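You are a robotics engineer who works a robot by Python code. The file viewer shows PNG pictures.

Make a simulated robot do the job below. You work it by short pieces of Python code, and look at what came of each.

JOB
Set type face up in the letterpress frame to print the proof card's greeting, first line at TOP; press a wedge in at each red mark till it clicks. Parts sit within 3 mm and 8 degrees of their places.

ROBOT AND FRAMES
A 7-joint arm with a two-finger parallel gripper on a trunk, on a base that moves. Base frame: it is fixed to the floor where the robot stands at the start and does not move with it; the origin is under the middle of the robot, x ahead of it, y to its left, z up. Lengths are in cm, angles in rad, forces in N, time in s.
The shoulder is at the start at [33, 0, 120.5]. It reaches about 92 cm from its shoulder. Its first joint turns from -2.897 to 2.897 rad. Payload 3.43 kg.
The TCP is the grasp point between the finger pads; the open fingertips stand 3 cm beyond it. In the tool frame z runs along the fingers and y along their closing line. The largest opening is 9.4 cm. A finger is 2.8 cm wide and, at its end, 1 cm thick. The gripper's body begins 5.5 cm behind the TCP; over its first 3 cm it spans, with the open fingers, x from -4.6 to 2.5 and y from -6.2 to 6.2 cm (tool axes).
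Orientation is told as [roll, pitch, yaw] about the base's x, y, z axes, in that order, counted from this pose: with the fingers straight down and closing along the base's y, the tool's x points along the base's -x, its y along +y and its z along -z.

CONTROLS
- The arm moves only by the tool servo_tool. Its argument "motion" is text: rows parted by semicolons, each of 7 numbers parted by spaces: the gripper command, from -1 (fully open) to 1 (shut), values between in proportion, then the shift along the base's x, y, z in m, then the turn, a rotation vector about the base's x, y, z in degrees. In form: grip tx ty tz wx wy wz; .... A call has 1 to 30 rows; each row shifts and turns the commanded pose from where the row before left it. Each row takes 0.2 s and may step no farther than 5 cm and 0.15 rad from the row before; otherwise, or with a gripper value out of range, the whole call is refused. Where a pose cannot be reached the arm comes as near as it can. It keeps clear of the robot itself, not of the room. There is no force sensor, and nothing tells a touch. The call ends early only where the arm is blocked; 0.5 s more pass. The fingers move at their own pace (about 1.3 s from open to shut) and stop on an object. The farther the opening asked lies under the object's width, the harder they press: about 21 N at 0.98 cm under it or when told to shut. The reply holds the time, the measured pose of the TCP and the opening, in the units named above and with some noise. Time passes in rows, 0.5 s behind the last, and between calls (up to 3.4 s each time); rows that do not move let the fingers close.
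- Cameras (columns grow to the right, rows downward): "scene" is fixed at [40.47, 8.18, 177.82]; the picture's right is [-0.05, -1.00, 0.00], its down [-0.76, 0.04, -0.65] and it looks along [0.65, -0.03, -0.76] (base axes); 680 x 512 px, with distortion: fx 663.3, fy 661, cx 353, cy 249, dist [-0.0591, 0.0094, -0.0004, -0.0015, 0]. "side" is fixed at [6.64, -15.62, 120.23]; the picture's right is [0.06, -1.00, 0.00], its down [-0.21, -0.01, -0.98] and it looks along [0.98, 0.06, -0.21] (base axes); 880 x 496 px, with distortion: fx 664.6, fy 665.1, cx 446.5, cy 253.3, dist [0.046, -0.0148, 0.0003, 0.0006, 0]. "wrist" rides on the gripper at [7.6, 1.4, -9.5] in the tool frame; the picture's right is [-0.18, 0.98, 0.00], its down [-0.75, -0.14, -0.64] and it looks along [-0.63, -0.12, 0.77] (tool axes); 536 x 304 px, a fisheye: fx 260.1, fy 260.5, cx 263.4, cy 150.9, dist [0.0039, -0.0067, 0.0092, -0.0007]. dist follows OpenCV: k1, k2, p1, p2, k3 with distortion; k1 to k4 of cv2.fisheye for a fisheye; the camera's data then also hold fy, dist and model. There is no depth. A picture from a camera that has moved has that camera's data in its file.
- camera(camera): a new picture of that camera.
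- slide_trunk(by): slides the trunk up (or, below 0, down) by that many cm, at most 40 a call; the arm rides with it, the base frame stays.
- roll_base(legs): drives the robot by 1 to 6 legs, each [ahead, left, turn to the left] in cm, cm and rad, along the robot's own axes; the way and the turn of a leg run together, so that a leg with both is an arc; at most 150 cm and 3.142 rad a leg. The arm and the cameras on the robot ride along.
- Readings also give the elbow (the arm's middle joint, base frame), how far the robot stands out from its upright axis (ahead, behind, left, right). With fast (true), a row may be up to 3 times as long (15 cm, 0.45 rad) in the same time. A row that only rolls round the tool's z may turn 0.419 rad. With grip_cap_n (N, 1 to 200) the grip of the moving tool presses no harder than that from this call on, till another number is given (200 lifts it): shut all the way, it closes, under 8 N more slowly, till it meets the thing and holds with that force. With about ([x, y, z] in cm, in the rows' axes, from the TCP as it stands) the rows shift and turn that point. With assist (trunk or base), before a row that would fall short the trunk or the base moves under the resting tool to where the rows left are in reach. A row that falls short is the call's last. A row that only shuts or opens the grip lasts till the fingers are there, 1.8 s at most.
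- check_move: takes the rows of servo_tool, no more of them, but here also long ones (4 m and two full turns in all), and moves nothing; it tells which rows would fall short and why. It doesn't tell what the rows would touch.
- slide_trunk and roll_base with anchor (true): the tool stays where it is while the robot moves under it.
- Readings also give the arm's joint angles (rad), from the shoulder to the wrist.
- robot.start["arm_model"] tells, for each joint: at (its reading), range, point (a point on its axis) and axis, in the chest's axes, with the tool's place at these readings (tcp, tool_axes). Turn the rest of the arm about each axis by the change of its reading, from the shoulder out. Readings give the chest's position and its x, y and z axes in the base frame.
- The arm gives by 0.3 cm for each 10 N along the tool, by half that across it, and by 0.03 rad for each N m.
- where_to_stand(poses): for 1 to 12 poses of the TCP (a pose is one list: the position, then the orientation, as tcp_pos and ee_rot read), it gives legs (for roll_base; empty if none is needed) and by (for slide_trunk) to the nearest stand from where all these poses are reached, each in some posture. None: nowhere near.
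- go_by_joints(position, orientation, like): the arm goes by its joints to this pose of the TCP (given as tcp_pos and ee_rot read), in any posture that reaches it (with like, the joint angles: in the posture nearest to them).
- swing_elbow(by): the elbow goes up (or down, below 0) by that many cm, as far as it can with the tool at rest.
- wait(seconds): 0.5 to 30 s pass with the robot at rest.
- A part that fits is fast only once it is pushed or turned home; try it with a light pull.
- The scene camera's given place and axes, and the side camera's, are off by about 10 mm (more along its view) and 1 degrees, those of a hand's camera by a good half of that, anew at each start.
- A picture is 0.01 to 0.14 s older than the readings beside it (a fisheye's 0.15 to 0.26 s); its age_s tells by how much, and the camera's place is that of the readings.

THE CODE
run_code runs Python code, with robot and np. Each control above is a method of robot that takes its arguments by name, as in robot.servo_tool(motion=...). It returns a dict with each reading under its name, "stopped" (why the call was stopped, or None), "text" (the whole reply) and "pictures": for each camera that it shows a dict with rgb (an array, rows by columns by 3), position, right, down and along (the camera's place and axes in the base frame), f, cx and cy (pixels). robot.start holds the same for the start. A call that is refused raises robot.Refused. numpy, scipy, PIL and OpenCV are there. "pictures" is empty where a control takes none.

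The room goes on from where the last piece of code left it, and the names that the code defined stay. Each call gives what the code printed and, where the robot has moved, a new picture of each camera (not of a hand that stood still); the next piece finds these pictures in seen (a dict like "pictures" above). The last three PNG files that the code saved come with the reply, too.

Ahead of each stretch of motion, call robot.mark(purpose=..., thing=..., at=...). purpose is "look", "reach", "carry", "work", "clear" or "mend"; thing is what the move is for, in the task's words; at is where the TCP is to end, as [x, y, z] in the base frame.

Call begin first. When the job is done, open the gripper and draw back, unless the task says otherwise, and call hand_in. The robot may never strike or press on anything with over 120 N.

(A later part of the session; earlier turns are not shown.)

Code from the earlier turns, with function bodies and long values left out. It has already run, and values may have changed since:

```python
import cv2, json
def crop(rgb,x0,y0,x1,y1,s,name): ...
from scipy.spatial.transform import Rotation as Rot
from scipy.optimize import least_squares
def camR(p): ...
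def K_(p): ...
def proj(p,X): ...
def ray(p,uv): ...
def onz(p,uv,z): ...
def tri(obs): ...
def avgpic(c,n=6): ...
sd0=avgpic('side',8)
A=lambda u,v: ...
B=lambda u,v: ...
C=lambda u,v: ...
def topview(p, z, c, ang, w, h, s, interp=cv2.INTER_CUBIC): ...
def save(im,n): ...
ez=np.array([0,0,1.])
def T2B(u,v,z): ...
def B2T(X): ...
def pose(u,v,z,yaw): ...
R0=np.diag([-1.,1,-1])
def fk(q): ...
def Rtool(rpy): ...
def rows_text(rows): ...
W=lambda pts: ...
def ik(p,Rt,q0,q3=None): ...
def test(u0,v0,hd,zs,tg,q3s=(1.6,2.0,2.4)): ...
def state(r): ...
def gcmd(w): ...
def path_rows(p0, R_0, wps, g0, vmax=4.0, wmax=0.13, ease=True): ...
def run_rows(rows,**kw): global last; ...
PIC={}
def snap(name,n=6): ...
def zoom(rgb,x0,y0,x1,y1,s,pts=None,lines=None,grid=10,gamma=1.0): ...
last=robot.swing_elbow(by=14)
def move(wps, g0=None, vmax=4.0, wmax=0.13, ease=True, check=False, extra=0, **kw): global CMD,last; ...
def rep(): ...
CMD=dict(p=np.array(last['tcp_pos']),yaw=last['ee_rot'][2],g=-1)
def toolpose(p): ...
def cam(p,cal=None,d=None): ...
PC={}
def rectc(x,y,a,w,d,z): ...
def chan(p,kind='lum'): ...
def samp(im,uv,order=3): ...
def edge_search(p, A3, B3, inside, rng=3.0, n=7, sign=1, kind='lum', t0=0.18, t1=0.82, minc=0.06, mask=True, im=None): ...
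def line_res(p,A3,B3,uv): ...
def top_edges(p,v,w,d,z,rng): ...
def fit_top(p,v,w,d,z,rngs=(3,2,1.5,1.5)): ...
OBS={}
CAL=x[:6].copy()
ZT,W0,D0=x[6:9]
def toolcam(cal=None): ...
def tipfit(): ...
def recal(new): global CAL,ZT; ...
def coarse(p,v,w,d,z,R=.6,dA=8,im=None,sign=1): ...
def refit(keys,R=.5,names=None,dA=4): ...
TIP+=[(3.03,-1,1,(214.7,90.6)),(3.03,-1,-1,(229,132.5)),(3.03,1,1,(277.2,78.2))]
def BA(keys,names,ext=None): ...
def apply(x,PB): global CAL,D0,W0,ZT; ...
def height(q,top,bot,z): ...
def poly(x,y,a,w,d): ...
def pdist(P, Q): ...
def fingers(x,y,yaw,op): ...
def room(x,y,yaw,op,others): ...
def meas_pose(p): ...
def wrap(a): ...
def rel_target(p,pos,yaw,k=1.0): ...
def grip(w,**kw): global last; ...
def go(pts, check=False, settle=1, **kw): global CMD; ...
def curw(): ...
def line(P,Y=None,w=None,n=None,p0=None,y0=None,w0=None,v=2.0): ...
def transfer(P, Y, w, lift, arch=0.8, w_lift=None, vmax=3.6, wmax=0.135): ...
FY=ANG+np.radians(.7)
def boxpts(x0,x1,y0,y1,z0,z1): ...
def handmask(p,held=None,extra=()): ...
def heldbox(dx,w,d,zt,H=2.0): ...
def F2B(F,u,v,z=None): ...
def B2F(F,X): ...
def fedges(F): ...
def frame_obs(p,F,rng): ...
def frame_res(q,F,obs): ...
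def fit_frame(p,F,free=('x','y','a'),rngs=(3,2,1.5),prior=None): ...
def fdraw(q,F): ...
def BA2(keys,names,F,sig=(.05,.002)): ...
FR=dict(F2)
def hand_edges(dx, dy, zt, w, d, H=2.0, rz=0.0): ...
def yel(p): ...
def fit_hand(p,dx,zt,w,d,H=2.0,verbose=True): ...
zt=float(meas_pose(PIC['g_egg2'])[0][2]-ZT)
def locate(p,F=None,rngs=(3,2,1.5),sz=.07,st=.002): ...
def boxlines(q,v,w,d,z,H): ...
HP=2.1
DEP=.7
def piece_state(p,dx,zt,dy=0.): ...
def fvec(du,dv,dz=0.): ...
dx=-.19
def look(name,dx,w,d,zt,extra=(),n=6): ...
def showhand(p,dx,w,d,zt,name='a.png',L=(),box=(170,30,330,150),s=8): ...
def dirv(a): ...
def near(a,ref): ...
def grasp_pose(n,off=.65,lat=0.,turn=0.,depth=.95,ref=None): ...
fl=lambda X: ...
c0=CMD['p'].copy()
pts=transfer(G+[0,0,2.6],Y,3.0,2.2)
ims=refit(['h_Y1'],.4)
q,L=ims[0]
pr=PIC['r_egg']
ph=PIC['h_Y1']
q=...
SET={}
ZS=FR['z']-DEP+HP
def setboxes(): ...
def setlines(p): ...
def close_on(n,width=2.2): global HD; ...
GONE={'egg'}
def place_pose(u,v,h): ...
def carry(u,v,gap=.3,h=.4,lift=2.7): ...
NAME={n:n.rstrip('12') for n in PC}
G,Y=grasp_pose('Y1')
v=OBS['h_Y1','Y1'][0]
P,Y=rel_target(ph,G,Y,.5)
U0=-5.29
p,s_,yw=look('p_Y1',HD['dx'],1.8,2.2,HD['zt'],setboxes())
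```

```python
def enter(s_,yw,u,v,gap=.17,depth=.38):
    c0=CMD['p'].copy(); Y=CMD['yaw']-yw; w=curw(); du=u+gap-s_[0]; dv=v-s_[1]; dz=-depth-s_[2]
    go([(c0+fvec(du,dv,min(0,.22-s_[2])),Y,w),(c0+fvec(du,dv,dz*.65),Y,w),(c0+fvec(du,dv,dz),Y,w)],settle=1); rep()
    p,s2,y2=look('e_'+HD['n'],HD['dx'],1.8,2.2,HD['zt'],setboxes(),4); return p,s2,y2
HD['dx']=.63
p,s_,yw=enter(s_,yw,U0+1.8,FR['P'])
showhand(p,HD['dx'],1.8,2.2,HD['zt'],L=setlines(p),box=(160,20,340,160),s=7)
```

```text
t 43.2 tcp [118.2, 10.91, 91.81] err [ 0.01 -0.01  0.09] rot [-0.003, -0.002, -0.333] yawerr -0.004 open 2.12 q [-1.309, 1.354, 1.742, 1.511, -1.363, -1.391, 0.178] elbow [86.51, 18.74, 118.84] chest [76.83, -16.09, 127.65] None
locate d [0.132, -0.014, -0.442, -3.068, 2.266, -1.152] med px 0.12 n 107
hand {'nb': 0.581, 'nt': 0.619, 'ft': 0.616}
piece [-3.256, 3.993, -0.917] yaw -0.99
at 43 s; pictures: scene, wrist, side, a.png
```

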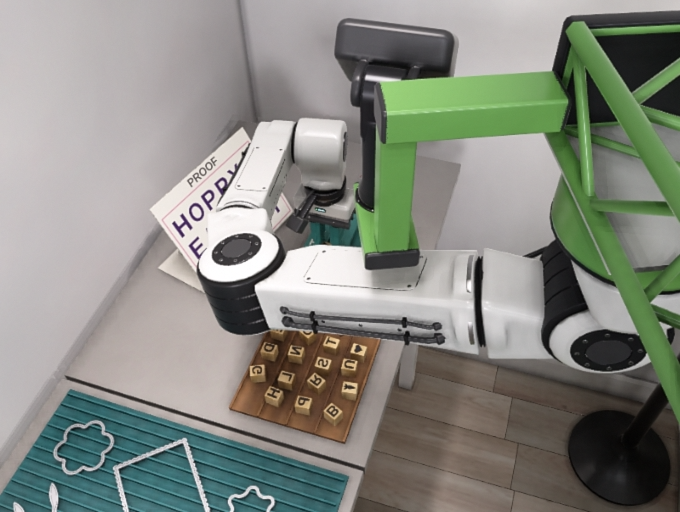

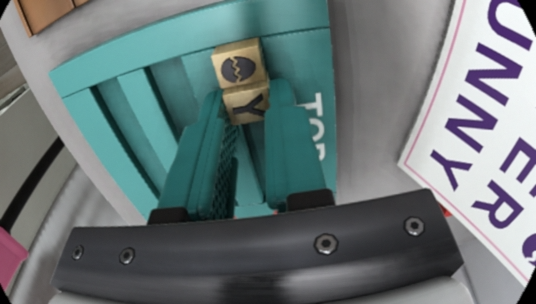

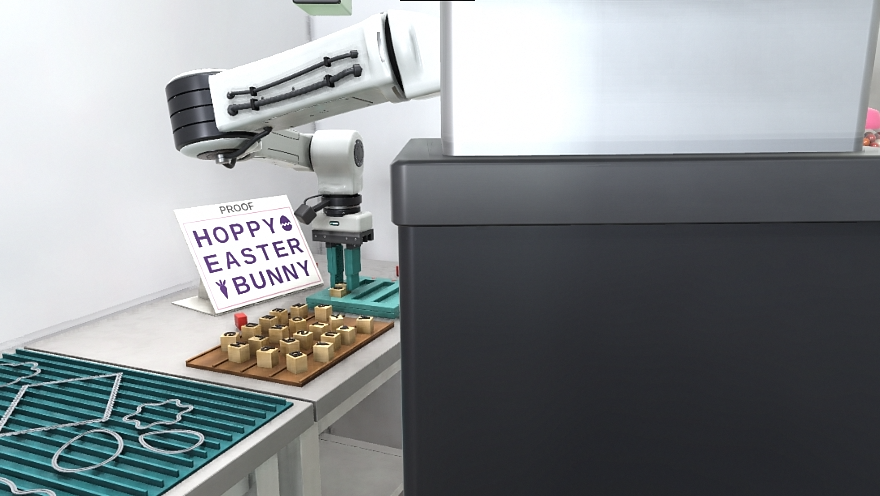

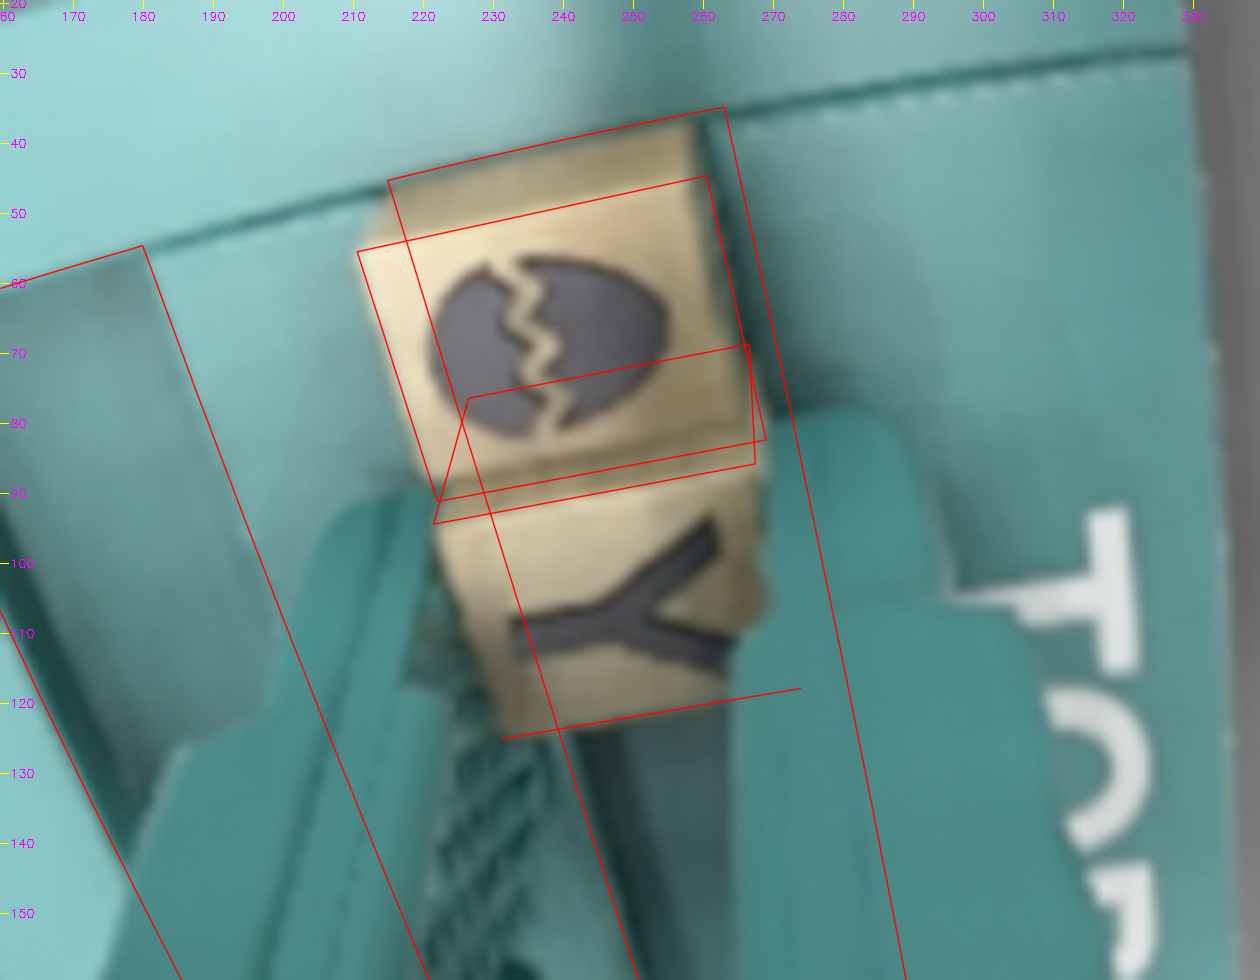

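```python
FR.update(um=-8.2,up=8.25,vm=-8.4,vp=8.55)
def fedges(F):
    E=[];h=F['L']/2;w=F['W']/2
    for k in(1,0,-1):
        v=k*F['P']; ins=F2B(F,0,v)
        for s in(-1,1):
            E.append((F2B(F,-h,v+s*w),F2B(F,h,v+s*w),ins,40,.03,-1)); E.append((F2B(F,s*h,v-w),F2B(F,s*h,v+w),ins,8,.15,-1))
    c=F2B(F,0,0)
    E+=[(F2B(F,F['um'],F['vp']),F2B(F,F['up'],F['vp']),c,40,.03,2),(F2B(F,F['um'],F['vm']),F2B(F,F['up'],F['vm']),c,40,.03,2),
        (F2B(F,F['um'],F['vm']),F2B(F,F['um'],F['vp']),c,40,.03,2),(F2B(F,F['up'],F['vm']),F2B(F,F['up'],F['vp']),c,40,.03,2)]
    return E
def frame_obs(p,F,rng):
    q=cam(p); q['ch_teal']=p['mask']; im=(chan(p)**.6); out=[]
    f=p['rgb'].astype(float)/255; tl=((f[...,1]+f[...,2])/2-f[...,0])
    for A_,B_,ins,n,t,sg in fedges(F):
        tt=np.linspace(t,1-t,n); dep=(A_+(B_-A_)*tt[:,None]-q['position'])@q['along']
        if sg==2:
            nrm=np.cross(B_-A_,ez); nrm*=np.sign(nrm@(A_-ins)); 
            if nrm@(q['position']-A_)>0: e=edge_search(q,A_,B_,ins,rng,n,1,t0=t,t1=1-t,minc=.08,im=im)
            else: e=edge_search(q,A_,B_,ins,rng,n,1,t0=t,t1=1-t,minc=.06,im=tl)
        else: e=edge_search(q,A_,B_,ins,rng,n,sg,t0=t,t1=1-t,minc=.035,im=im)
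        if len(e): e=e[np.hypot(e[:,0]-263,e[:,1]-151)<285]
        out.append(e)
    return out
def rob(r,c=.8): return np.sign(r)*c*np.sqrt(np.log1p((r/c)**2))
def locate(p,F=None,rngs=(3.5,2,1.5),sz=.07,st=.002,d0=None,quiet=False):
    F=F or FR; d=np.zeros(6) if d0 is None else np.array(d0,float); base=toolpose(p); p['tp']=base
    for rng in rngs:
        p['tp']=(base[0]+d[:3],Rot.from_rotvec(d[3:]).as_matrix()@base[1]); obs=frame_obs(p,F,rng); p['tp']=base
        f=lambda x:np.r_[rob(frame_res(cam(p,None,x),F,obs)/.7),x/[.2,.2,sz,st,st,.006]]
        s=least_squares(f,d,x_scale=[1,1,1,.05,.05,.05]); d=s.x
    p['d']=d; p['fobs']=obs; p['loc']=(base[0]+d[:3],Rot.from_rotvec(d[3:]).as_matrix()@base[1])
    if not quiet: print('locate d',np.round(d*[1,1,1,100,100,100],3).tolist(),'med px %.2f'%(np.median(np.abs(s.fun))*.7),'n',sum(map(len,obs)))
    return p['loc']
for k in('p_egg0','p_Y1'):
    pp=PIC[k]; q=cam(pp,None,pp['d']); 
    b=pp['tp']; pp['tp']=pp['loc']; F3,ob,e=fit_frame(pp,FR,('um','up','vm','vp'),(5,3,2)); pp['tp']=b; print(k,{a:round(F3[a],2) for a in('um','up','vm','vp')},[len(o) for o in ob[-4:]])
    for a,o in zip(('vp','vm','um','up'),ob[-4:]):
        if len(o)>8: FR[a]=F3[a]
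FP=['x','y','a','z','L','W','P','um','up','vm','vp']
keys=['s1','s2','h_egg','g_egg2','p_egg0','p_egg1','p_egg2','h_Y1','p_Y1','e_Y1']
PIC['h_Y1']['mask']=handmask(PIC['h_Y1'],None,setboxes())
FO={}
for k in keys:
    if k=='g_egg2': continue
    print(k,end=' '); locate(PIC[k],d0=[.06,.08,.06,0,0,0] if 'Y1' in k else None); FO[k]=PIC[k]['fobs']
def BA2(keys,names,F,sig=(.05,.002)):
    ob=[(k,n) for (k,n) in OBS if k in keys and n in names]; names=[n for n in names if any(o[1]==n for o in ob)]
    x0=np.r_[CAL,ZT,W0,D0,1.35,0.08,[F[k] for k in FP],np.zeros(6*len(keys)),np.concatenate([[OBS[o][0] for o in ob if o[1]==n][-1] for n in names])]; a=11+len(FP);b=a+6*len(keys)
    def f(x):
        cs={k:cam(PIC[k],x[:6],x[a+6*i:a+6+6*i]) for i,k in enumerate(keys)}; r=[]
        for k,n in ob:
            j=names.index(n); c=rectc(*x[b+3*j:b+3*j+3],x[7],x[8],x[6]); E=OBS[k,n][1]
            r+=[rob(line_res(cs[k],c[i],c[(i+1)%4],E[i])/.7) for i in range(4) if len(E[i])]
        Fx={**F,**dict(zip(FP,x[11:a]))}
        for k in keys:
            if k in FO: r.append(rob(frame_res(cs[k],Fx,FO[k])/.9))
        X=np.array([[sx*x[9],sy*(o/2+x[10]),3] for o,sy,sx,uv in TIP]); r.append(((proj(toolcam(x[:6]),X)-np.array([t[3] for t in TIP]))/.7).ravel())
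        r.append(x[:6]/[1,1,1,.012,.012,.012]); r.append((x[a:b].reshape(-1,6)/([sig[0]]*3+[sig[1]]*3)).ravel())
        return np.concatenate(r)
    s=least_squares(f,x0,x_scale='jac',max_nfev=8); x=s.x
    sd=np.sqrt(np.diag(np.linalg.pinv(s.jac.T@s.jac)))
    print('rms',np.sqrt(np.mean(s.fun**2)),'cal',np.round(x[:6],4).tolist(),'z,w,d,a,dl',np.round(x[6:11],3).tolist(),'frame',np.round(x[11:a],3).tolist(),'sd',np.round(sd[:a],3).tolist()); print(np.round(x[a:b].reshape(-1,6)*[1,1,1,100,100,100],2))
    return x,{n:x[b+3*j:b+3*j+3] for j,n in enumerate(names)},{**F,**dict(zip(FP,map(float,x[11:a])))}
import time; t0=time.time()
x,PB,F2=BA2(keys,list(PC),FR); print(time.time()-t0)
```

```text
p_egg0 {'um': -8.21, 'up': 8.23, 'vm': -8.4, 'vp': 8.75} [13, 0, 20, 36]
p_Y1 {'um': -8.24, 'up': 8.23, 'vm': -8.2, 'vp': 8.85} [26, 35, 24, 0]
s1 locate d [-0.026, -0.038, 0.08, -0.047, -0.142, -0.099] med px 0.16 n 156
s2 locate d [-0.055, 0.096, 0.034, 0.033, -0.046, 0.013] med px 0.15 n 150
h_egg locate d [-0.055, 0.029, -0.017, 0.021, 0.028, -0.081] med px 0.12 n 25
p_egg0 locate d [-0.0, -0.013, 0.08, 0.112, -0.103, 0.119] med px 0.13 n 254
p_egg1 locate d [-0.008, 0.016, 0.059, 0.055, -0.123, 0.147] med px 0.13 n 253
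p_egg2 locate d [0.002, 0.055, 0.061, 0.153, -0.077, -0.005] med px 0.14 n 249
h_Y1 locate d [-0.03, 0.079, 0.062, 0.054, -0.035, 0.079] med px 0.12 n 59
p_Y1 locate d [0.066, 0.16, 0.06, -0.031, -0.065, 0.157] med px 0.09 n 193
e_Y1 locate d [-0.043, 0.201, 0.185, -0.077, -0.081, 0.359] med px 0.09 n 190
rms 0.31511177695840775 cal [-0.9216, 0.4419, 0.8122, 0.0072, -0.0015, -0.0106] z,w,d,a,dl [88.755, 1.793, 2.198, 1.373, 0.119] frame [119.359, 6.072, -0.33, 88.041, 12.467, 2.34, 4.211, -8.215, 8.218, -8.172, 8.768] sd [0.032, 0.024, 0.056, 0.001, 0.001, 0.002, 0.055, 0.006, 0.006, 0.015, 0.019, 0.036, 0.028, 0.002, 0.054, 0.037, 0.008, 0.01, 0.022, 0.027, 0.023, 0.022]
[[ 0.   -0.03  0.01 -0.13 -0.08 -0.04]
 [ 0.01  0.05 -0.03  0.18  0.07  0.07]
 [-0.06  0.01 -0.02  0.12  0.05 -0.3 ]
 [ 0.   -0.07 -0.01 -0.05  0.04  0.02]
 [ 0.01 -0.04  0.05  0.14  0.16 -0.08]
 [-0.01 -0.01  0.   -0.05 -0.04 -0.03]
 [ 0.    0.03  0.    0.06 -0.02 -0.1 ]
 [ 0.02 -0.01 -0.02  0.02  0.06  0.11]
 [ 0.06  0.02 -0.05 -0.04 -0.05  0.08]
 [-0.04  0.05  0.07 -0.12  0.04  0.16]]
260.6083998680115
at 43 s; pictures: none, as the robot has not moved
```

```python
dZ=x[6]-ZT
apply(x,PB); FR=dict(F2); ZS=FR['z']-DEP+HP; FY=FR['a']
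HD['zt']-=dZ
for k in('p_Y1','e_Y1'):
    pp=PIC[k]; locate(pp); dx,o,_=fit_hand(pp,HD['dx'],HD['zt'],1.8,2.2,HP); print(k,piece_state(pp,dx,HD['zt']))
HD['dx']=dx
def fit_set(p,u,v,z,free_z=False):
    q=cam(p,None,p['d']); q['ch_teal']=p.get('mask0',np.zeros((304,536)))
    vv,E,e=fit_top(q,np.r_[F2B(FR,u,v)[:2],FR['a']],1.8,2.2,z,(2,1.5))
    return None if vv is None else (np.round(B2F(FR,vv[:2]),2).tolist(),round(float(np.degrees(vv[2]-FR['a'])),1),round(float(e),2),[len(a) for a in E])
for z in(89.2,89.3,89.4,89.5): print(z,fit_set(PIC['p_Y1'],-5.3,FR['P'],z),fit_set(PIC['h_Y1'],-5.3,FR['P'],z))
p=PIC['e_Y1']; showhand(p,HD['dx'],1.8,2.2,HD['zt'],L=setlines(p),box=(160,20,340,160),s=7); _=robot.camera(camera='wrist')
```

```text
locate d [0.057, 0.019, -0.054, -0.087, -0.026, 0.112] med px 0.10 n 193
hand {'nt': 0.667, 'ft': 0.652}
p_Y1 (array([-3.13,  4.24,  0.39]), np.float64(0.008917058265693))
locate d [-0.048, 0.059, 0.073, -0.15, -0.037, 0.296] med px 0.10 n 188
hand {'nb': 0.654, 'nt': 0.655, 'ft': 0.65}
e_Y1 (array([-3.4 ,  4.22, -0.39]), np.float64(0.0012659588772714336))
89.2 ([-5.27, 4.15], 1.0, 0.33, [7, 7, 7, 7]) ([-5.08, 4.35], 0.4, 0.31, [7, 7, 7, 7])
89.3 ([-5.3, 4.16], 1.1, 0.41, [7, 7, 7, 7]) ([-5.19, 4.3], 0.3, 0.29, [7, 7, 7, 7])
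89.4 ([-5.33, 4.18], 1.2, 0.55, [7, 7, 7, 7]) ([-5.3, 4.26], 0.3, 0.29, [7, 7, 7, 7])
89.5 ([-5.33, 4.2], 1.1, 0.46, [7, 1, 7, 7]) ([-5.41, 4.23], 0.4, 0.32, [7, 7, 7, 7])
at 43 s; pictures: a.png
```

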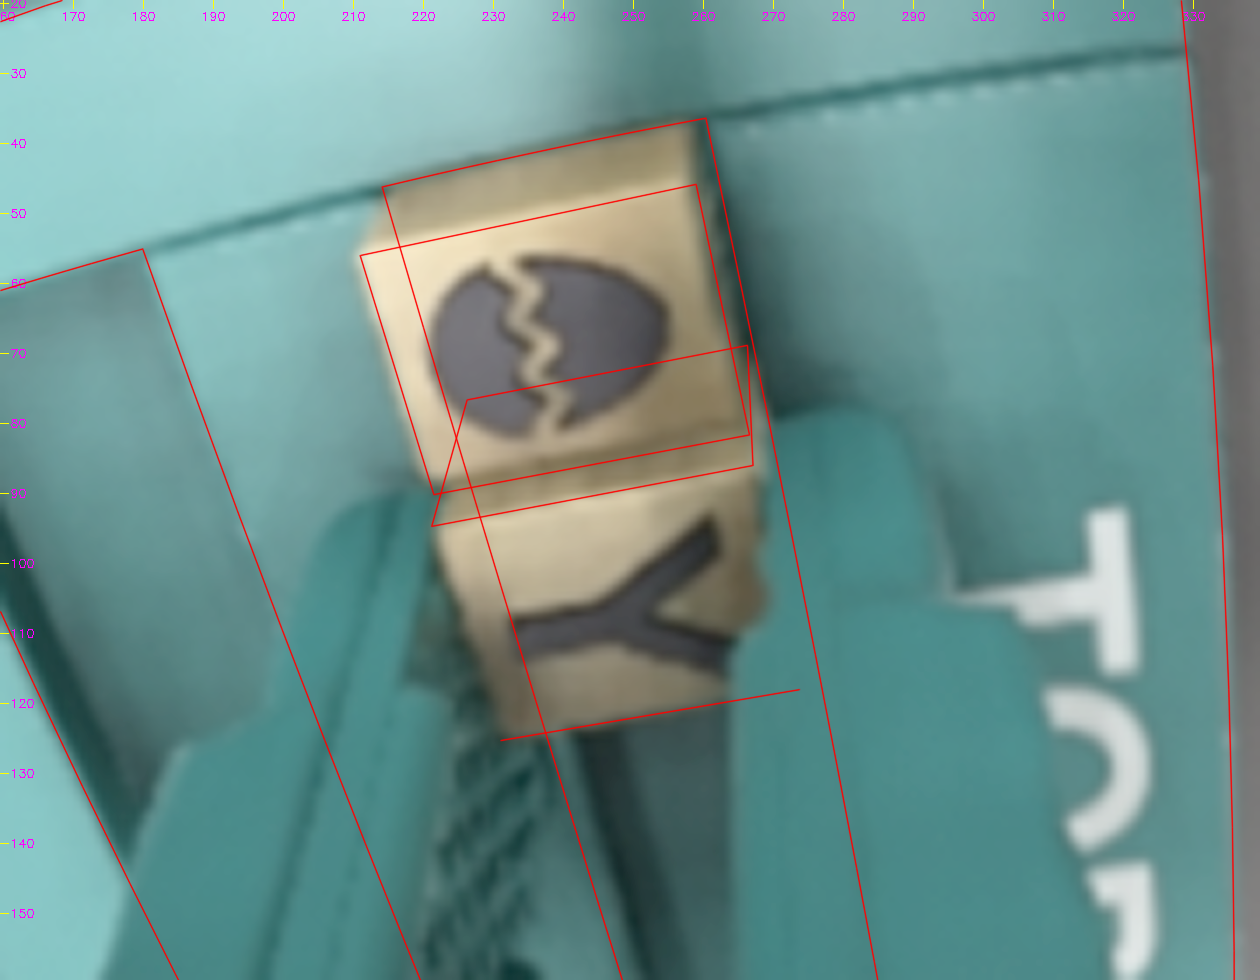

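```python
U0=-5.32; SET['egg']=(U0,FR['P'])
def seat_and_next(s_,u,v,nxt,off=.65,lat=0.,turn=0.,ref=None,op=2.9,stop=False,push=.05,rel=2.9):
    n=HD['n']; c0=CMD['p'].copy(); Y0=CMD['yaw']; w=curw()
    robot.mark(purpose='carry',thing=NAME[n]+' type',at=fl(c0+fvec(u-s_[0],0,-DEP-s_[2])))
    go([(c0+fvec(u-push-s_[0],0,(-DEP-s_[2])*.6),Y0,w),(c0+fvec(u-push-s_[0],0,-DEP-.03-s_[2]),Y0,w)],settle=0); rep()
    robot.mark(purpose='clear',thing=NAME[n]+' type',at=fl(CMD['p']+[0,0,2.2]))
    grip(rel); SET[n]=(u,v); pr=snap('r_'+n,4)
    pr['mask']=handmask(pr,None,setboxes()); locate(pr,quiet=True); print('released',n,'want %.2f %.2f'%(u,v),fit_set(pr,u,v,ZS))
    if nxt is None: return
    G,Y=grasp_pose(nxt,off,lat,turn,ref=ref)
    print('room',room(G[0],G[1],Y,op,[k for k in PC if k not in GONE and k!=nxt]))
    robot.mark(purpose='reach',thing=NAME[nxt]+' type',at=fl(G))
    top=G+[0,0,2.6]; pts=transfer(top,Y,op,2.2)
    if stop: go(pts,check=True,settle=2); rep(); return snap('h_'+nxt,6)
    pts+=[(G+[0,0,a],Y,op) for a in(1.7,.5,0)]
    go(pts,check=True,settle=0); rep(); close_on(nxt)
def update_from(k,R=.3):
    q=cam(PIC[k]); out={}
    refit([k],R,names=[n for n in PC if n not in GONE])
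    for (kk,n),(v,E) in OBS.items():
        if kk==k: out[n]=v-PC[n]
    print({n:np.round(d,2).tolist() for n,d in out.items()}); return out
def hover_look():
    p,s_,yw=look('p_'+HD['n'],HD['dx'],1.8,2.2,HD['zt'],setboxes())
    dx,o,_=fit_hand(p,HD['dx'],HD['zt'],1.8,2.2,HP,False); c=[o[k] for k in('nt','ft') if k in o and abs(o[k]-HD['dx'])<.15]
    if c: HD['dx']=float(np.mean(c)); s_,yw=piece_state(p,HD['dx'],HD['zt'])
    print('state',np.round(s_,3).tolist(),'dx %.3f'%HD['dx'])
    showhand(p,HD['dx'],1.8,2.2,HD['zt'],L=setlines(p),box=(140,0,360,170),s=5); return p,s_,yw
s_,yw=piece_state(PIC['e_Y1'],HD['dx'],HD['zt'])
seat_and_next(s_,U0+1.8,FR['P'],'P2',lat=-.08,op=2.85)
save(zoom(PIC['g_P2']['rgb'],140,0,400,170,4,gamma=.8),'b.png')
carry(U0+3.6,FR['P']); p,s_,yw=hover_look()
```

```text
t 44.0 tcp [118.22, 11.05, 91.45] err [0.19 0.08 0.07] rot [-0.003, -0.002, -0.333] yawerr -0.004 open 2.12 q [-1.311, 1.347, 1.745, 1.51, -1.358, -1.386, 0.18] elbow [86.76, 18.61, 118.66] chest [76.83, -16.09, 127.65] None
released Y1 want -3.52 4.21 ([-3.5, 4.32], 0.2, 0.5, [7, 2, 3, 7])
room [('Y2', np.float64(2.78)), ('N2', np.float64(0.45))]
t 47.3 tcp [107.8, 11.83, 90.7] err [ 0.07 -0.01 -0.11] rot [-0.003, -0.002, -0.333] yawerr -0.006 open 2.92 q [-1.587, 1.367, 1.84, 1.785, -1.309, -1.358, 0.162] elbow [76.6, 20.04, 119.08] chest [76.74, -16.21, 127.61] None
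hand {'nb': 0.642, 'nt': 0.655, 'ft': 0.635}
grasp P2 open 2.1 dx0 0.725 zt 1.880 tilt [-0.003, -0.002] err [ 0.09  0.   -0.13]
t 50.6 tcp [120.07, 10.23, 92.51] err [ 0.01 -0.05  0.09] rot [-0.003, -0.002, -0.333] yawerr -0.003 open 2.1 q [-1.253, 1.372, 1.73, 1.47, -1.388, -1.395, 0.168] elbow [88.53, 18.08, 119.09] chest [76.8, -16.25, 127.27] None
locate d [0.011, -0.023, 0.012, -0.062, -0.14, 0.124] med px 0.11 n 213
hand {'nb': 0.581, 'nt': 0.666, 'ft': 0.647}
piece [-1.317, 4.097, 0.435] yaw -0.06
state [-1.249, 4.097, 0.435] dx 0.657
at 51 s; pictures: scene, wrist, side, b.png, a.png
```

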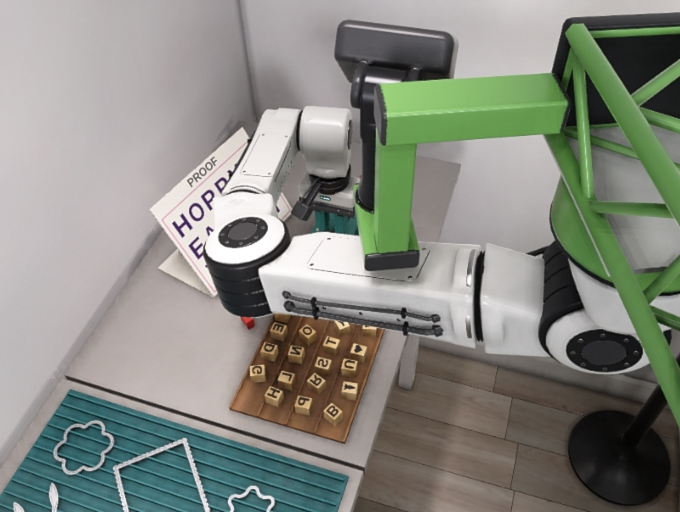

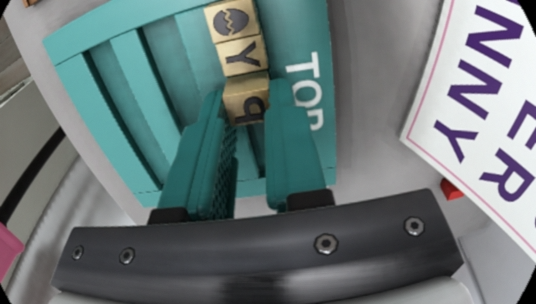

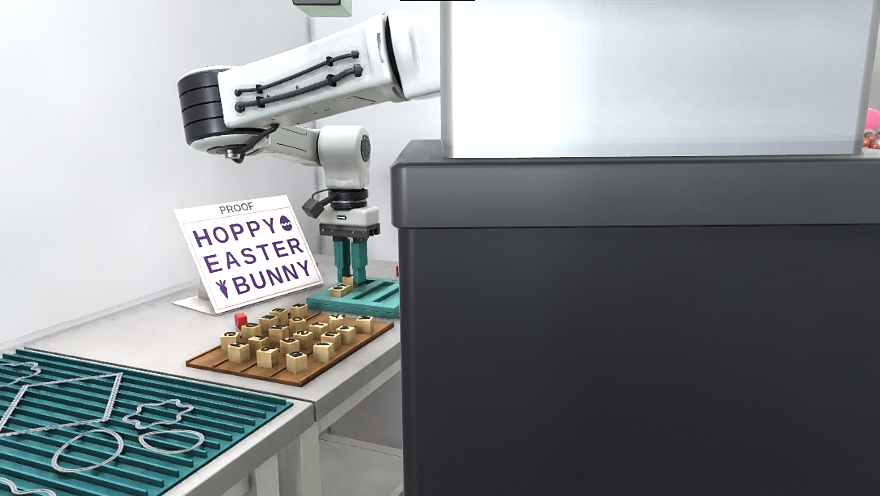

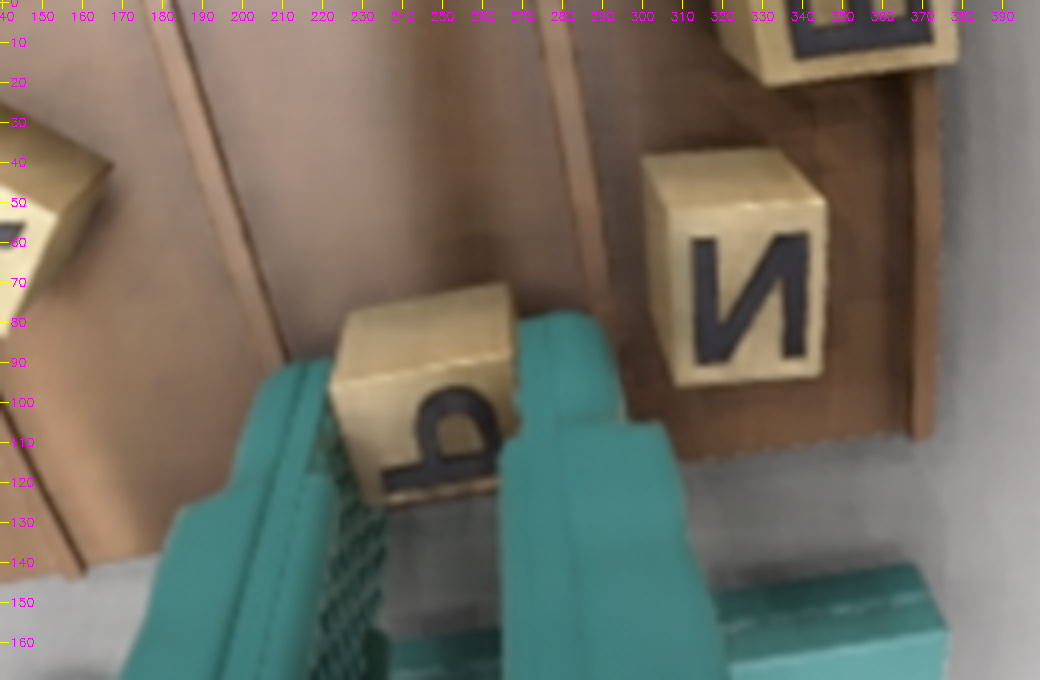

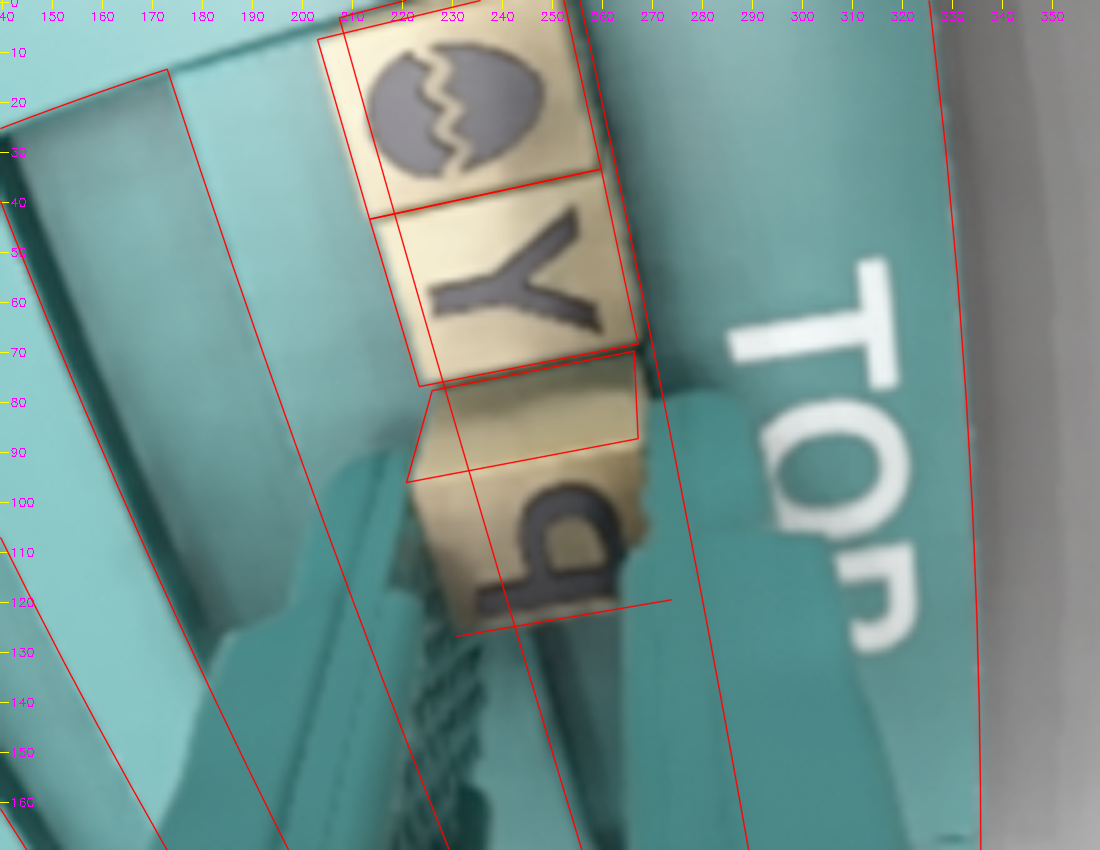

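```python
DY=.04
_ps=piece_state
def piece_state(p,dx,zt,dy=None):
    t,R=p['loc']; c=t+R@[dx,DY if dy is None else dy,zt+HP]; uv=B2F(FR,c); yaw=wrap(Rot.from_matrix(R@R0.T).as_euler('xyz')[2]-FR['a'])
    return np.array([uv[0],uv[1],c[2]-FR['z']]),yaw
def entered(s2):
    ez_=last['tcp_pos'][2]-CMD['p'][2]; ok=s2[2]<-.2 and ez_<.27; print('entered',ok,'z err %.2f'%ez_); return ok
s_,yw=piece_state(p,HD['dx'],HD['zt'])
p,s_,yw=enter(s_,yw,U0+3.6,FR['P'])
if entered(s_):
    ph=seat_and_next(s_,U0+3.6,FR['P'],'P1',stop=True,op=2.85)
    d=update_from('h_P1'); q=cam(ph)
    save(zoom(ph['rgb'],100,0,420,200,4,None,[proj(q,rectc(*OBS['h_P1',n][0],W0,D0,ZT)[[0,1,2,3,0]]) for n in d],gamma=.8),'a.png')
else: showhand(p,HD['dx'],1.8,2.2,HD['zt'],L=setlines(p),box=(160,20,340,160),s=7)
```

```text
t 51.8 tcp [119.74, 10.5, 91.53] err [-0.06  0.05 -0.08] rot [-0.003, -0.002, -0.333] yawerr -0.004 open 2.1 q [-1.262, 1.358, 1.737, 1.466, -1.375, -1.386, 0.175] elbow [88.31, 17.98, 118.85] chest [76.8, -16.25, 127.27] None
locate d [-0.038, -0.079, 0.027, -0.02, -0.099, 0.155] med px 0.13 n 202
hand {'nb': 0.626, 'nt': 0.651, 'ft': 0.647}
piece [-1.657, 4.252, -0.412] yaw -0.04
entered True z err -0.08
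t 52.5 tcp [119.65, 10.49, 91.52] err [-0.05  0.    0.23] rot [-0.003, -0.002, -0.333] yawerr -0.004 open 2.1 q [-1.264, 1.354, 1.74, 1.468, -1.37, -1.382, 0.176] elbow [88.3, 18.54, 118.61] chest [76.8, -16.24, 127.27] None
released P2 want -1.72 4.21 ([-1.71, 4.29], -0.2, 0.37, [7, 1, 0, 6])
room [('R', np.float64(0.53)), ('L', np.float64(0.49))]
t 56.4 tcp [88.46, 14.38, 93.4] err [ 0.07 -0.06 -0.01] rot [0.001, 0.002, -0.247] yawerr -0.000 open 2.88 q [-2.15, 1.489, 1.932, 2.119, -1.302, -1.312, 0.314] elbow [56.92, 15.19, 123.39] chest [76.71, -16.11, 127.74] None
h_P1 ['G', 'D', 'E1', 'H', 'P1', 'R', 'S', 'B']
{'G': [-0.06, 0.0, 0.02], 'D': [-0.1, -0.01, 0.0], 'E1': [-0.1, -0.02, -0.0], 'H': [-0.06, 0.02, 0.02], 'P1': [-0.09, 0.04, -0.0], 'R': [-0.07, -0.02, 0.01], 'S': [-0.05, 0.04, -0.02], 'B': [-0.03, 0.02, -0.01]}
at 56 s; pictures: scene, wrist, side, a.png
```

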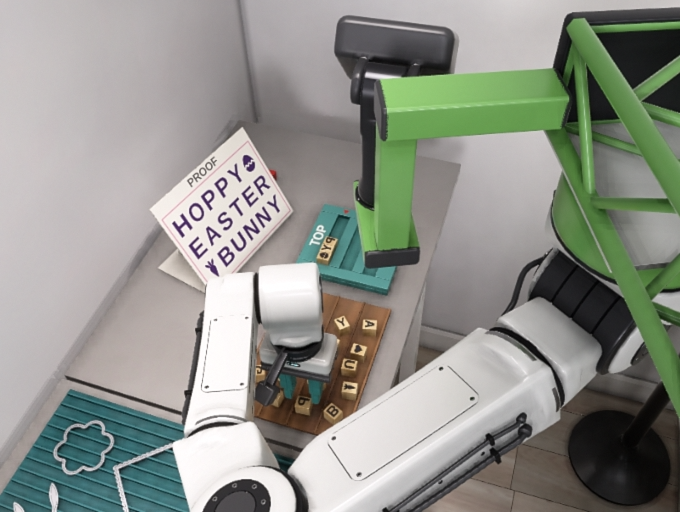

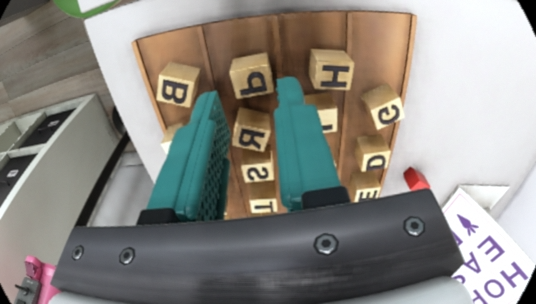

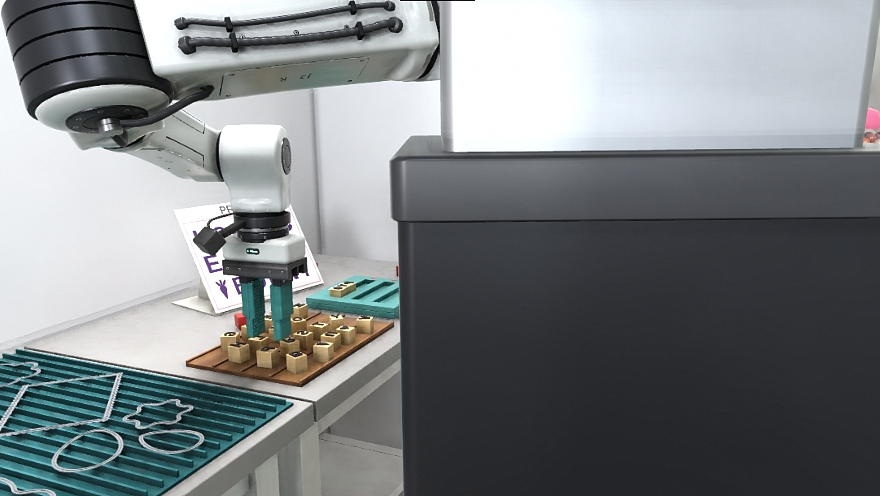

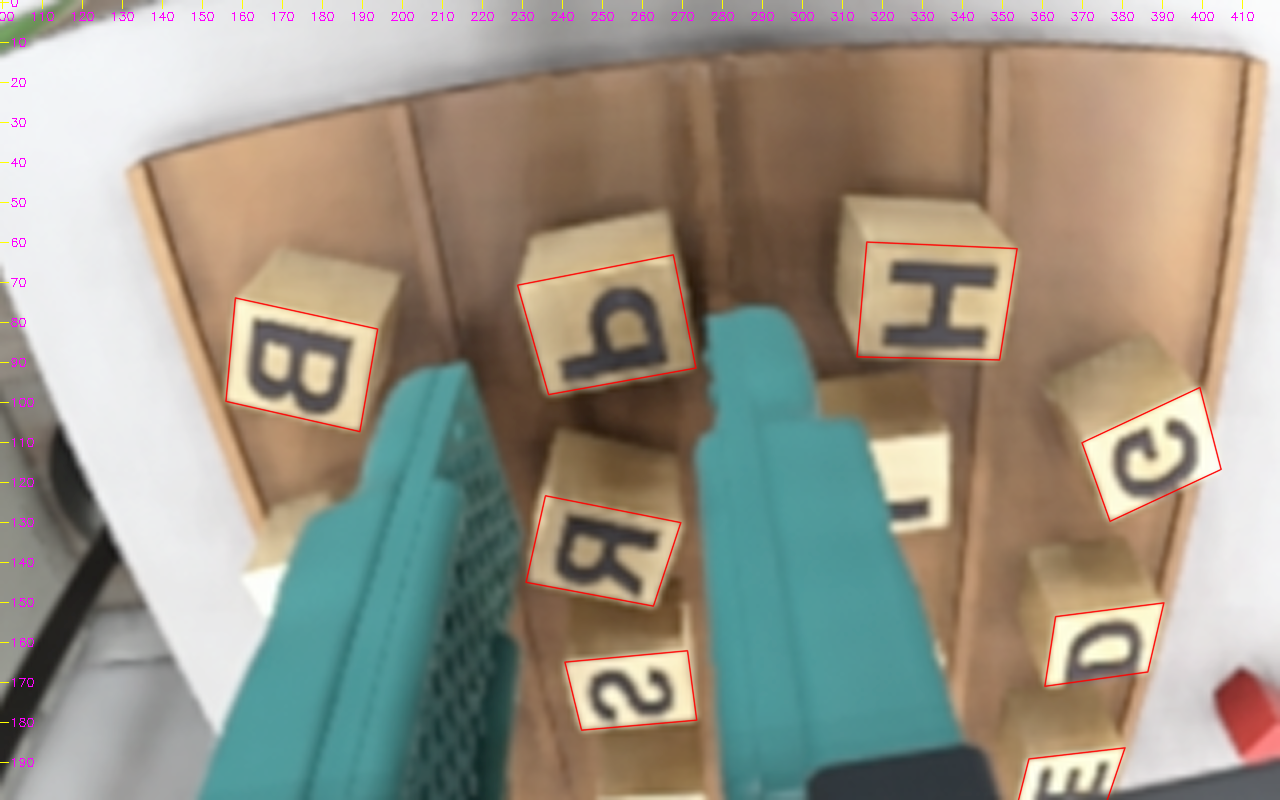

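```python
for n,dv in d.items():
    if n in('G','H','P1','R','B'): PC[n]=PC[n]+dv*[.5,.5,1]
PC['R'][2]+=np.pi
def sheet(names):
    tiles=[]
    for n in names:
        c=[(np.linalg.norm(cam(PIC[k])['position']-np.r_[PC[n][:2],ZT]),k) for (k,m) in OBS if m==n and all(len(e)>=4 for e in OBS[k,m][1])]
        k=min(c)[1]; v=OBS[k,n][0]; yaw=near(v[2],PC[n][2]); yaw=yaw if abs(yaw-PC[n][2])<1 else yaw+np.pi
        t=np.ascontiguousarray(topview(cam(PIC[k]),ZT+.12,v[:2],yaw,2.4,2.8,100)[:,::-1]); cv2.putText(t,n+' '+k,(2,14),0,.5,(255,0,0),1); tiles.append(t)
    while len(tiles)%6: tiles.append(np.zeros_like(tiles[0]))
    return np.vstack([np.hstack(tiles[i:i+6]) for i in range(0,len(tiles),6)])
save(sheet(['H','O','P1','P2','Y1','Y2','E1','A','S','T','E2','R','car','B','U','N1','N2']),'a.png')
save(zoom(sd0['rgb'],170,190,330,315,8,grid=0),'b.png'); _=robot.camera(camera='wrist')
```

```text
Traceback (most recent call last):
  File "code39", line 13, in <module>
    save(sheet(['H','O','P1','P2','Y1','Y2','E1','A','S','T','E2','R','car','B','U','N1','N2']),'a.png')
         ~~~~~^^^^^^^^^^^^^^^^^^^^^^^^^^^^^^^^^^^^^^^^^^^^^^^^^^^^^^^^^^^^^^^^^^^^^^^^^^^^^^^^^
  File "code39", line 9, in sheet
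    k=min(c)[1]; v=OBS[k,n][0]; yaw=near(v[2],PC[n][2]); yaw=yaw if abs(yaw-PC[n][2])<1 else yaw+np.pi
      ~~~^^^
ValueError: min() iterable argument is empty
at 56 s; pictures: none, as the robot has not moved
```

```python
def sheet(names):
    tiles=[]
    for n in names:
        c=[(np.linalg.norm(cam(PIC[k])['position']-np.r_[PC[n][:2],ZT])+8*(not all(len(e)>=4 for e in OBS[k,m][1])),k) for (k,m) in OBS if m==n]
        k=min(c)[1]; v=OBS[k,n][0]; yaw=near(v[2],PC[n][2]); yaw=yaw if abs(yaw-PC[n][2])<1 else yaw+np.pi
        t=np.ascontiguousarray(topview(cam(PIC[k]),ZT+.12,v[:2],yaw,2.4,2.8,100)[:,::-1]); cv2.putText(t,n+' '+k,(2,14),0,.5,(255,0,0),1); tiles.append(t)
    while len(tiles)%6: tiles.append(np.zeros_like(tiles[0]))
    return np.vstack([np.hstack(tiles[i:i+6]) for i in range(0,len(tiles),6)])
save(sheet(['H','O','P1','P2','Y1','Y2','E1','A','S','T','E2','R','car','B','U','N1','N2']),'a.png')
save(zoom(sd0['rgb'],170,190,330,315,8,grid=0),'b.png'); _=robot.camera(camera='wrist')
```

```text
at 56 s; pictures: a.png, b.png
```

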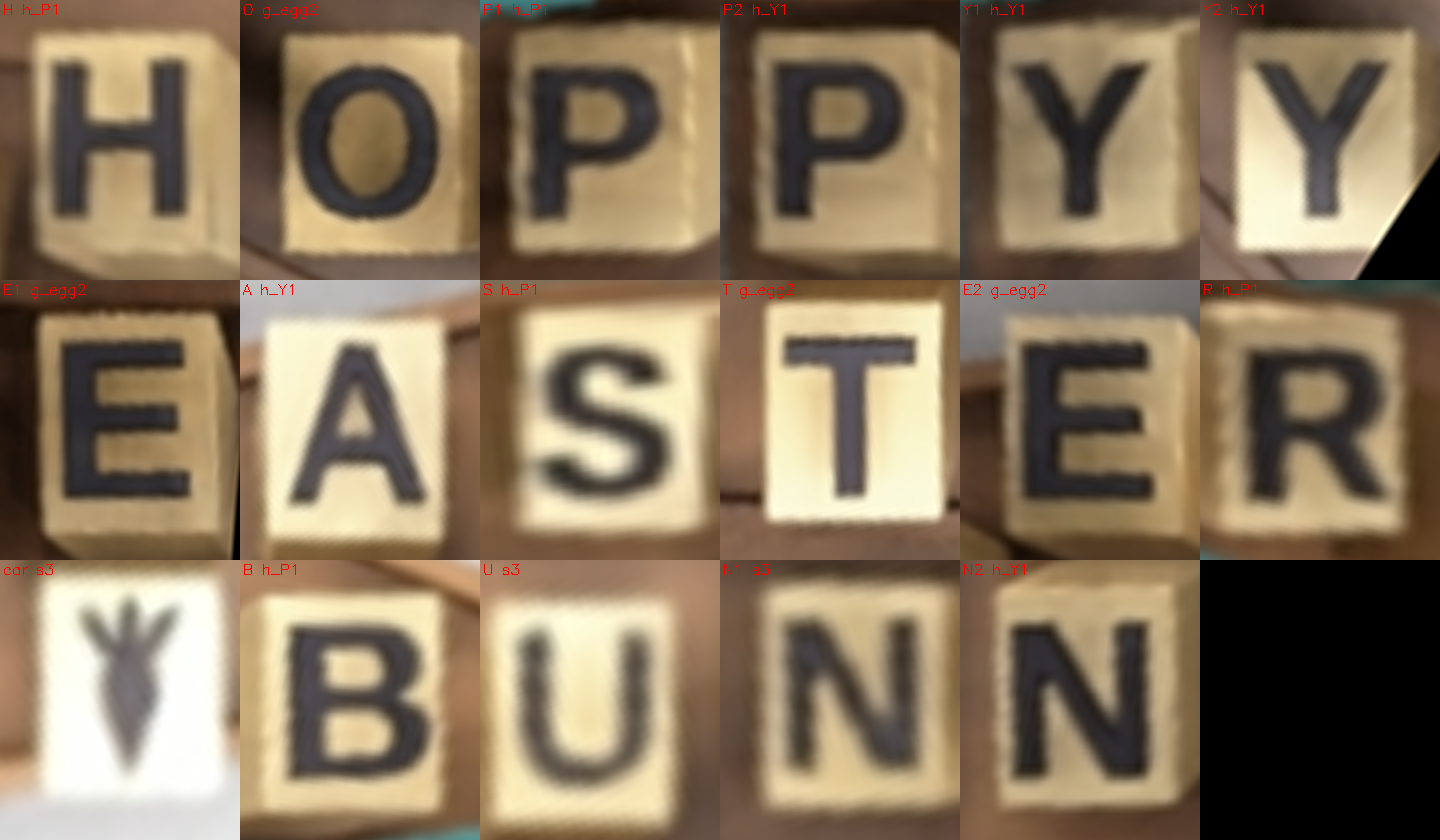

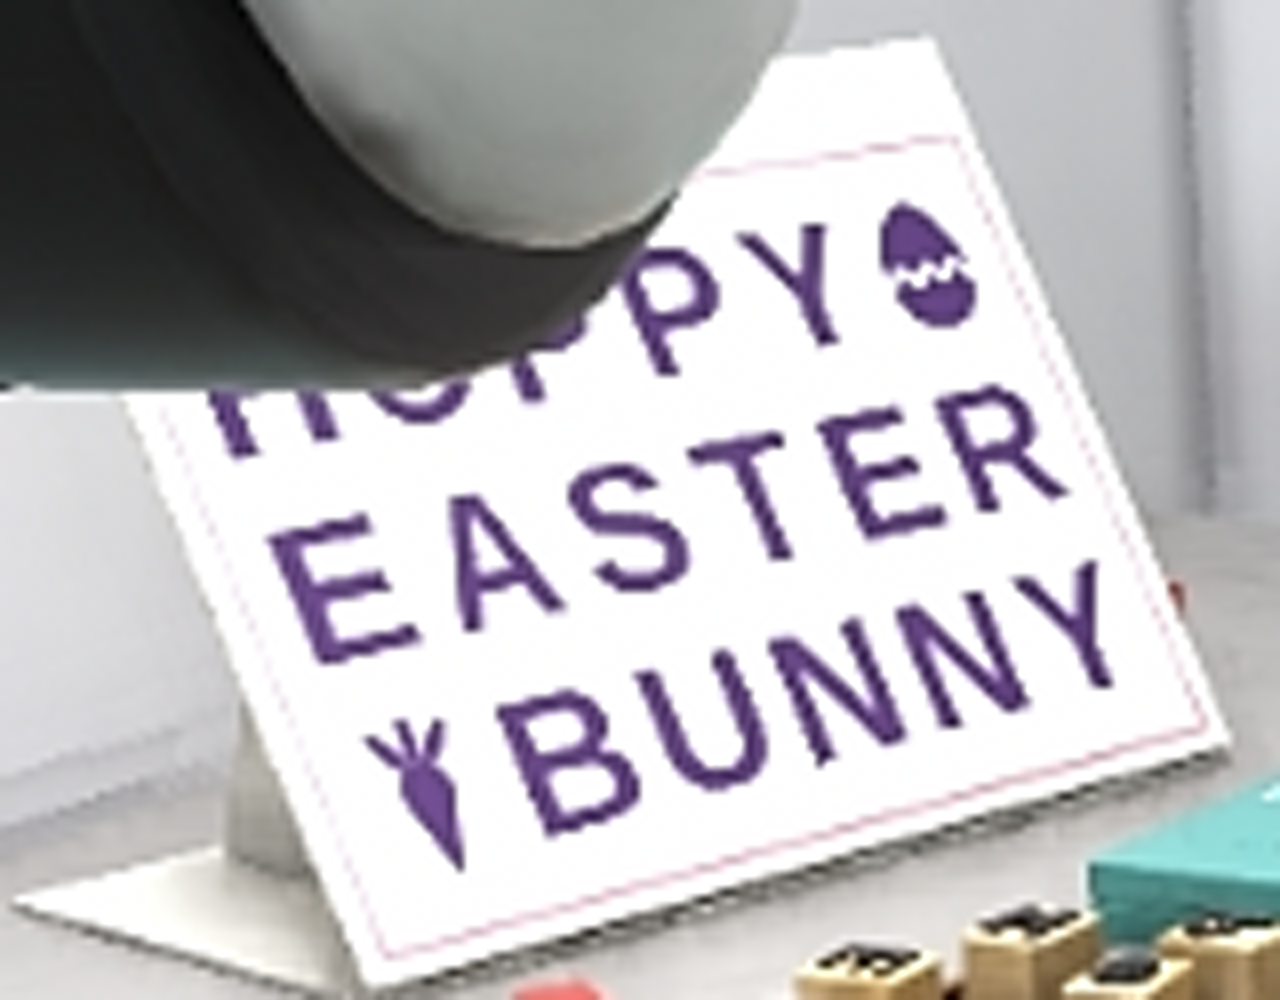

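```python
def grasp_from_hover(n,off=.65,lat=0.,turn=0.,ref=None,k=.6):
    ph=PIC['h_'+n]; G,Y=grasp_pose(n,off,lat,turn,ref=CMD['yaw'] if ref is None else ref)
    if ('h_'+n,n) in OBS:
        v=OBS['h_'+n,n][0]; G[:2]+=v[:2]-PC[n][:2]
    P,Y=rel_target(ph,G,Y,k); go(line(P,Y,n=2),settle=0); close_on(n)
grasp_from_hover('P1')
carry(U0+5.4,FR['P']); p,s_,yw=hover_look()
```

```text
hand {'nb': 0.558, 'nt': 0.505, 'ft': 0.572}
grasp P1 open 2.14 dx0 0.651 zt 1.909 tilt [0.001, 0.004] err [ 0.06 -0.11 -0.11]
t 61.6 tcp [121.71, 9.8, 92.46] err [0.01 0.08 0.01] rot [0.003, 0.001, -0.328] yawerr 0.002 open 2.13 q [-1.21, 1.36, 1.716, 1.424, -1.377, -1.398, 0.166] elbow [90.36, 17.5, 119.55] chest [76.86, -16.11, 127.63] None
locate d [-0.011, -0.031, -0.025, -0.121, -0.159, 0.181] med px 0.14 n 217
hand {'nb': 0.679, 'nt': 0.607, 'ft': 0.582}
piece [0.323, 4.251, 0.277] yaw 0.18
state [0.38, 4.252, 0.278] dx 0.595
at 62 s; pictures: scene, wrist, side, a.png
```

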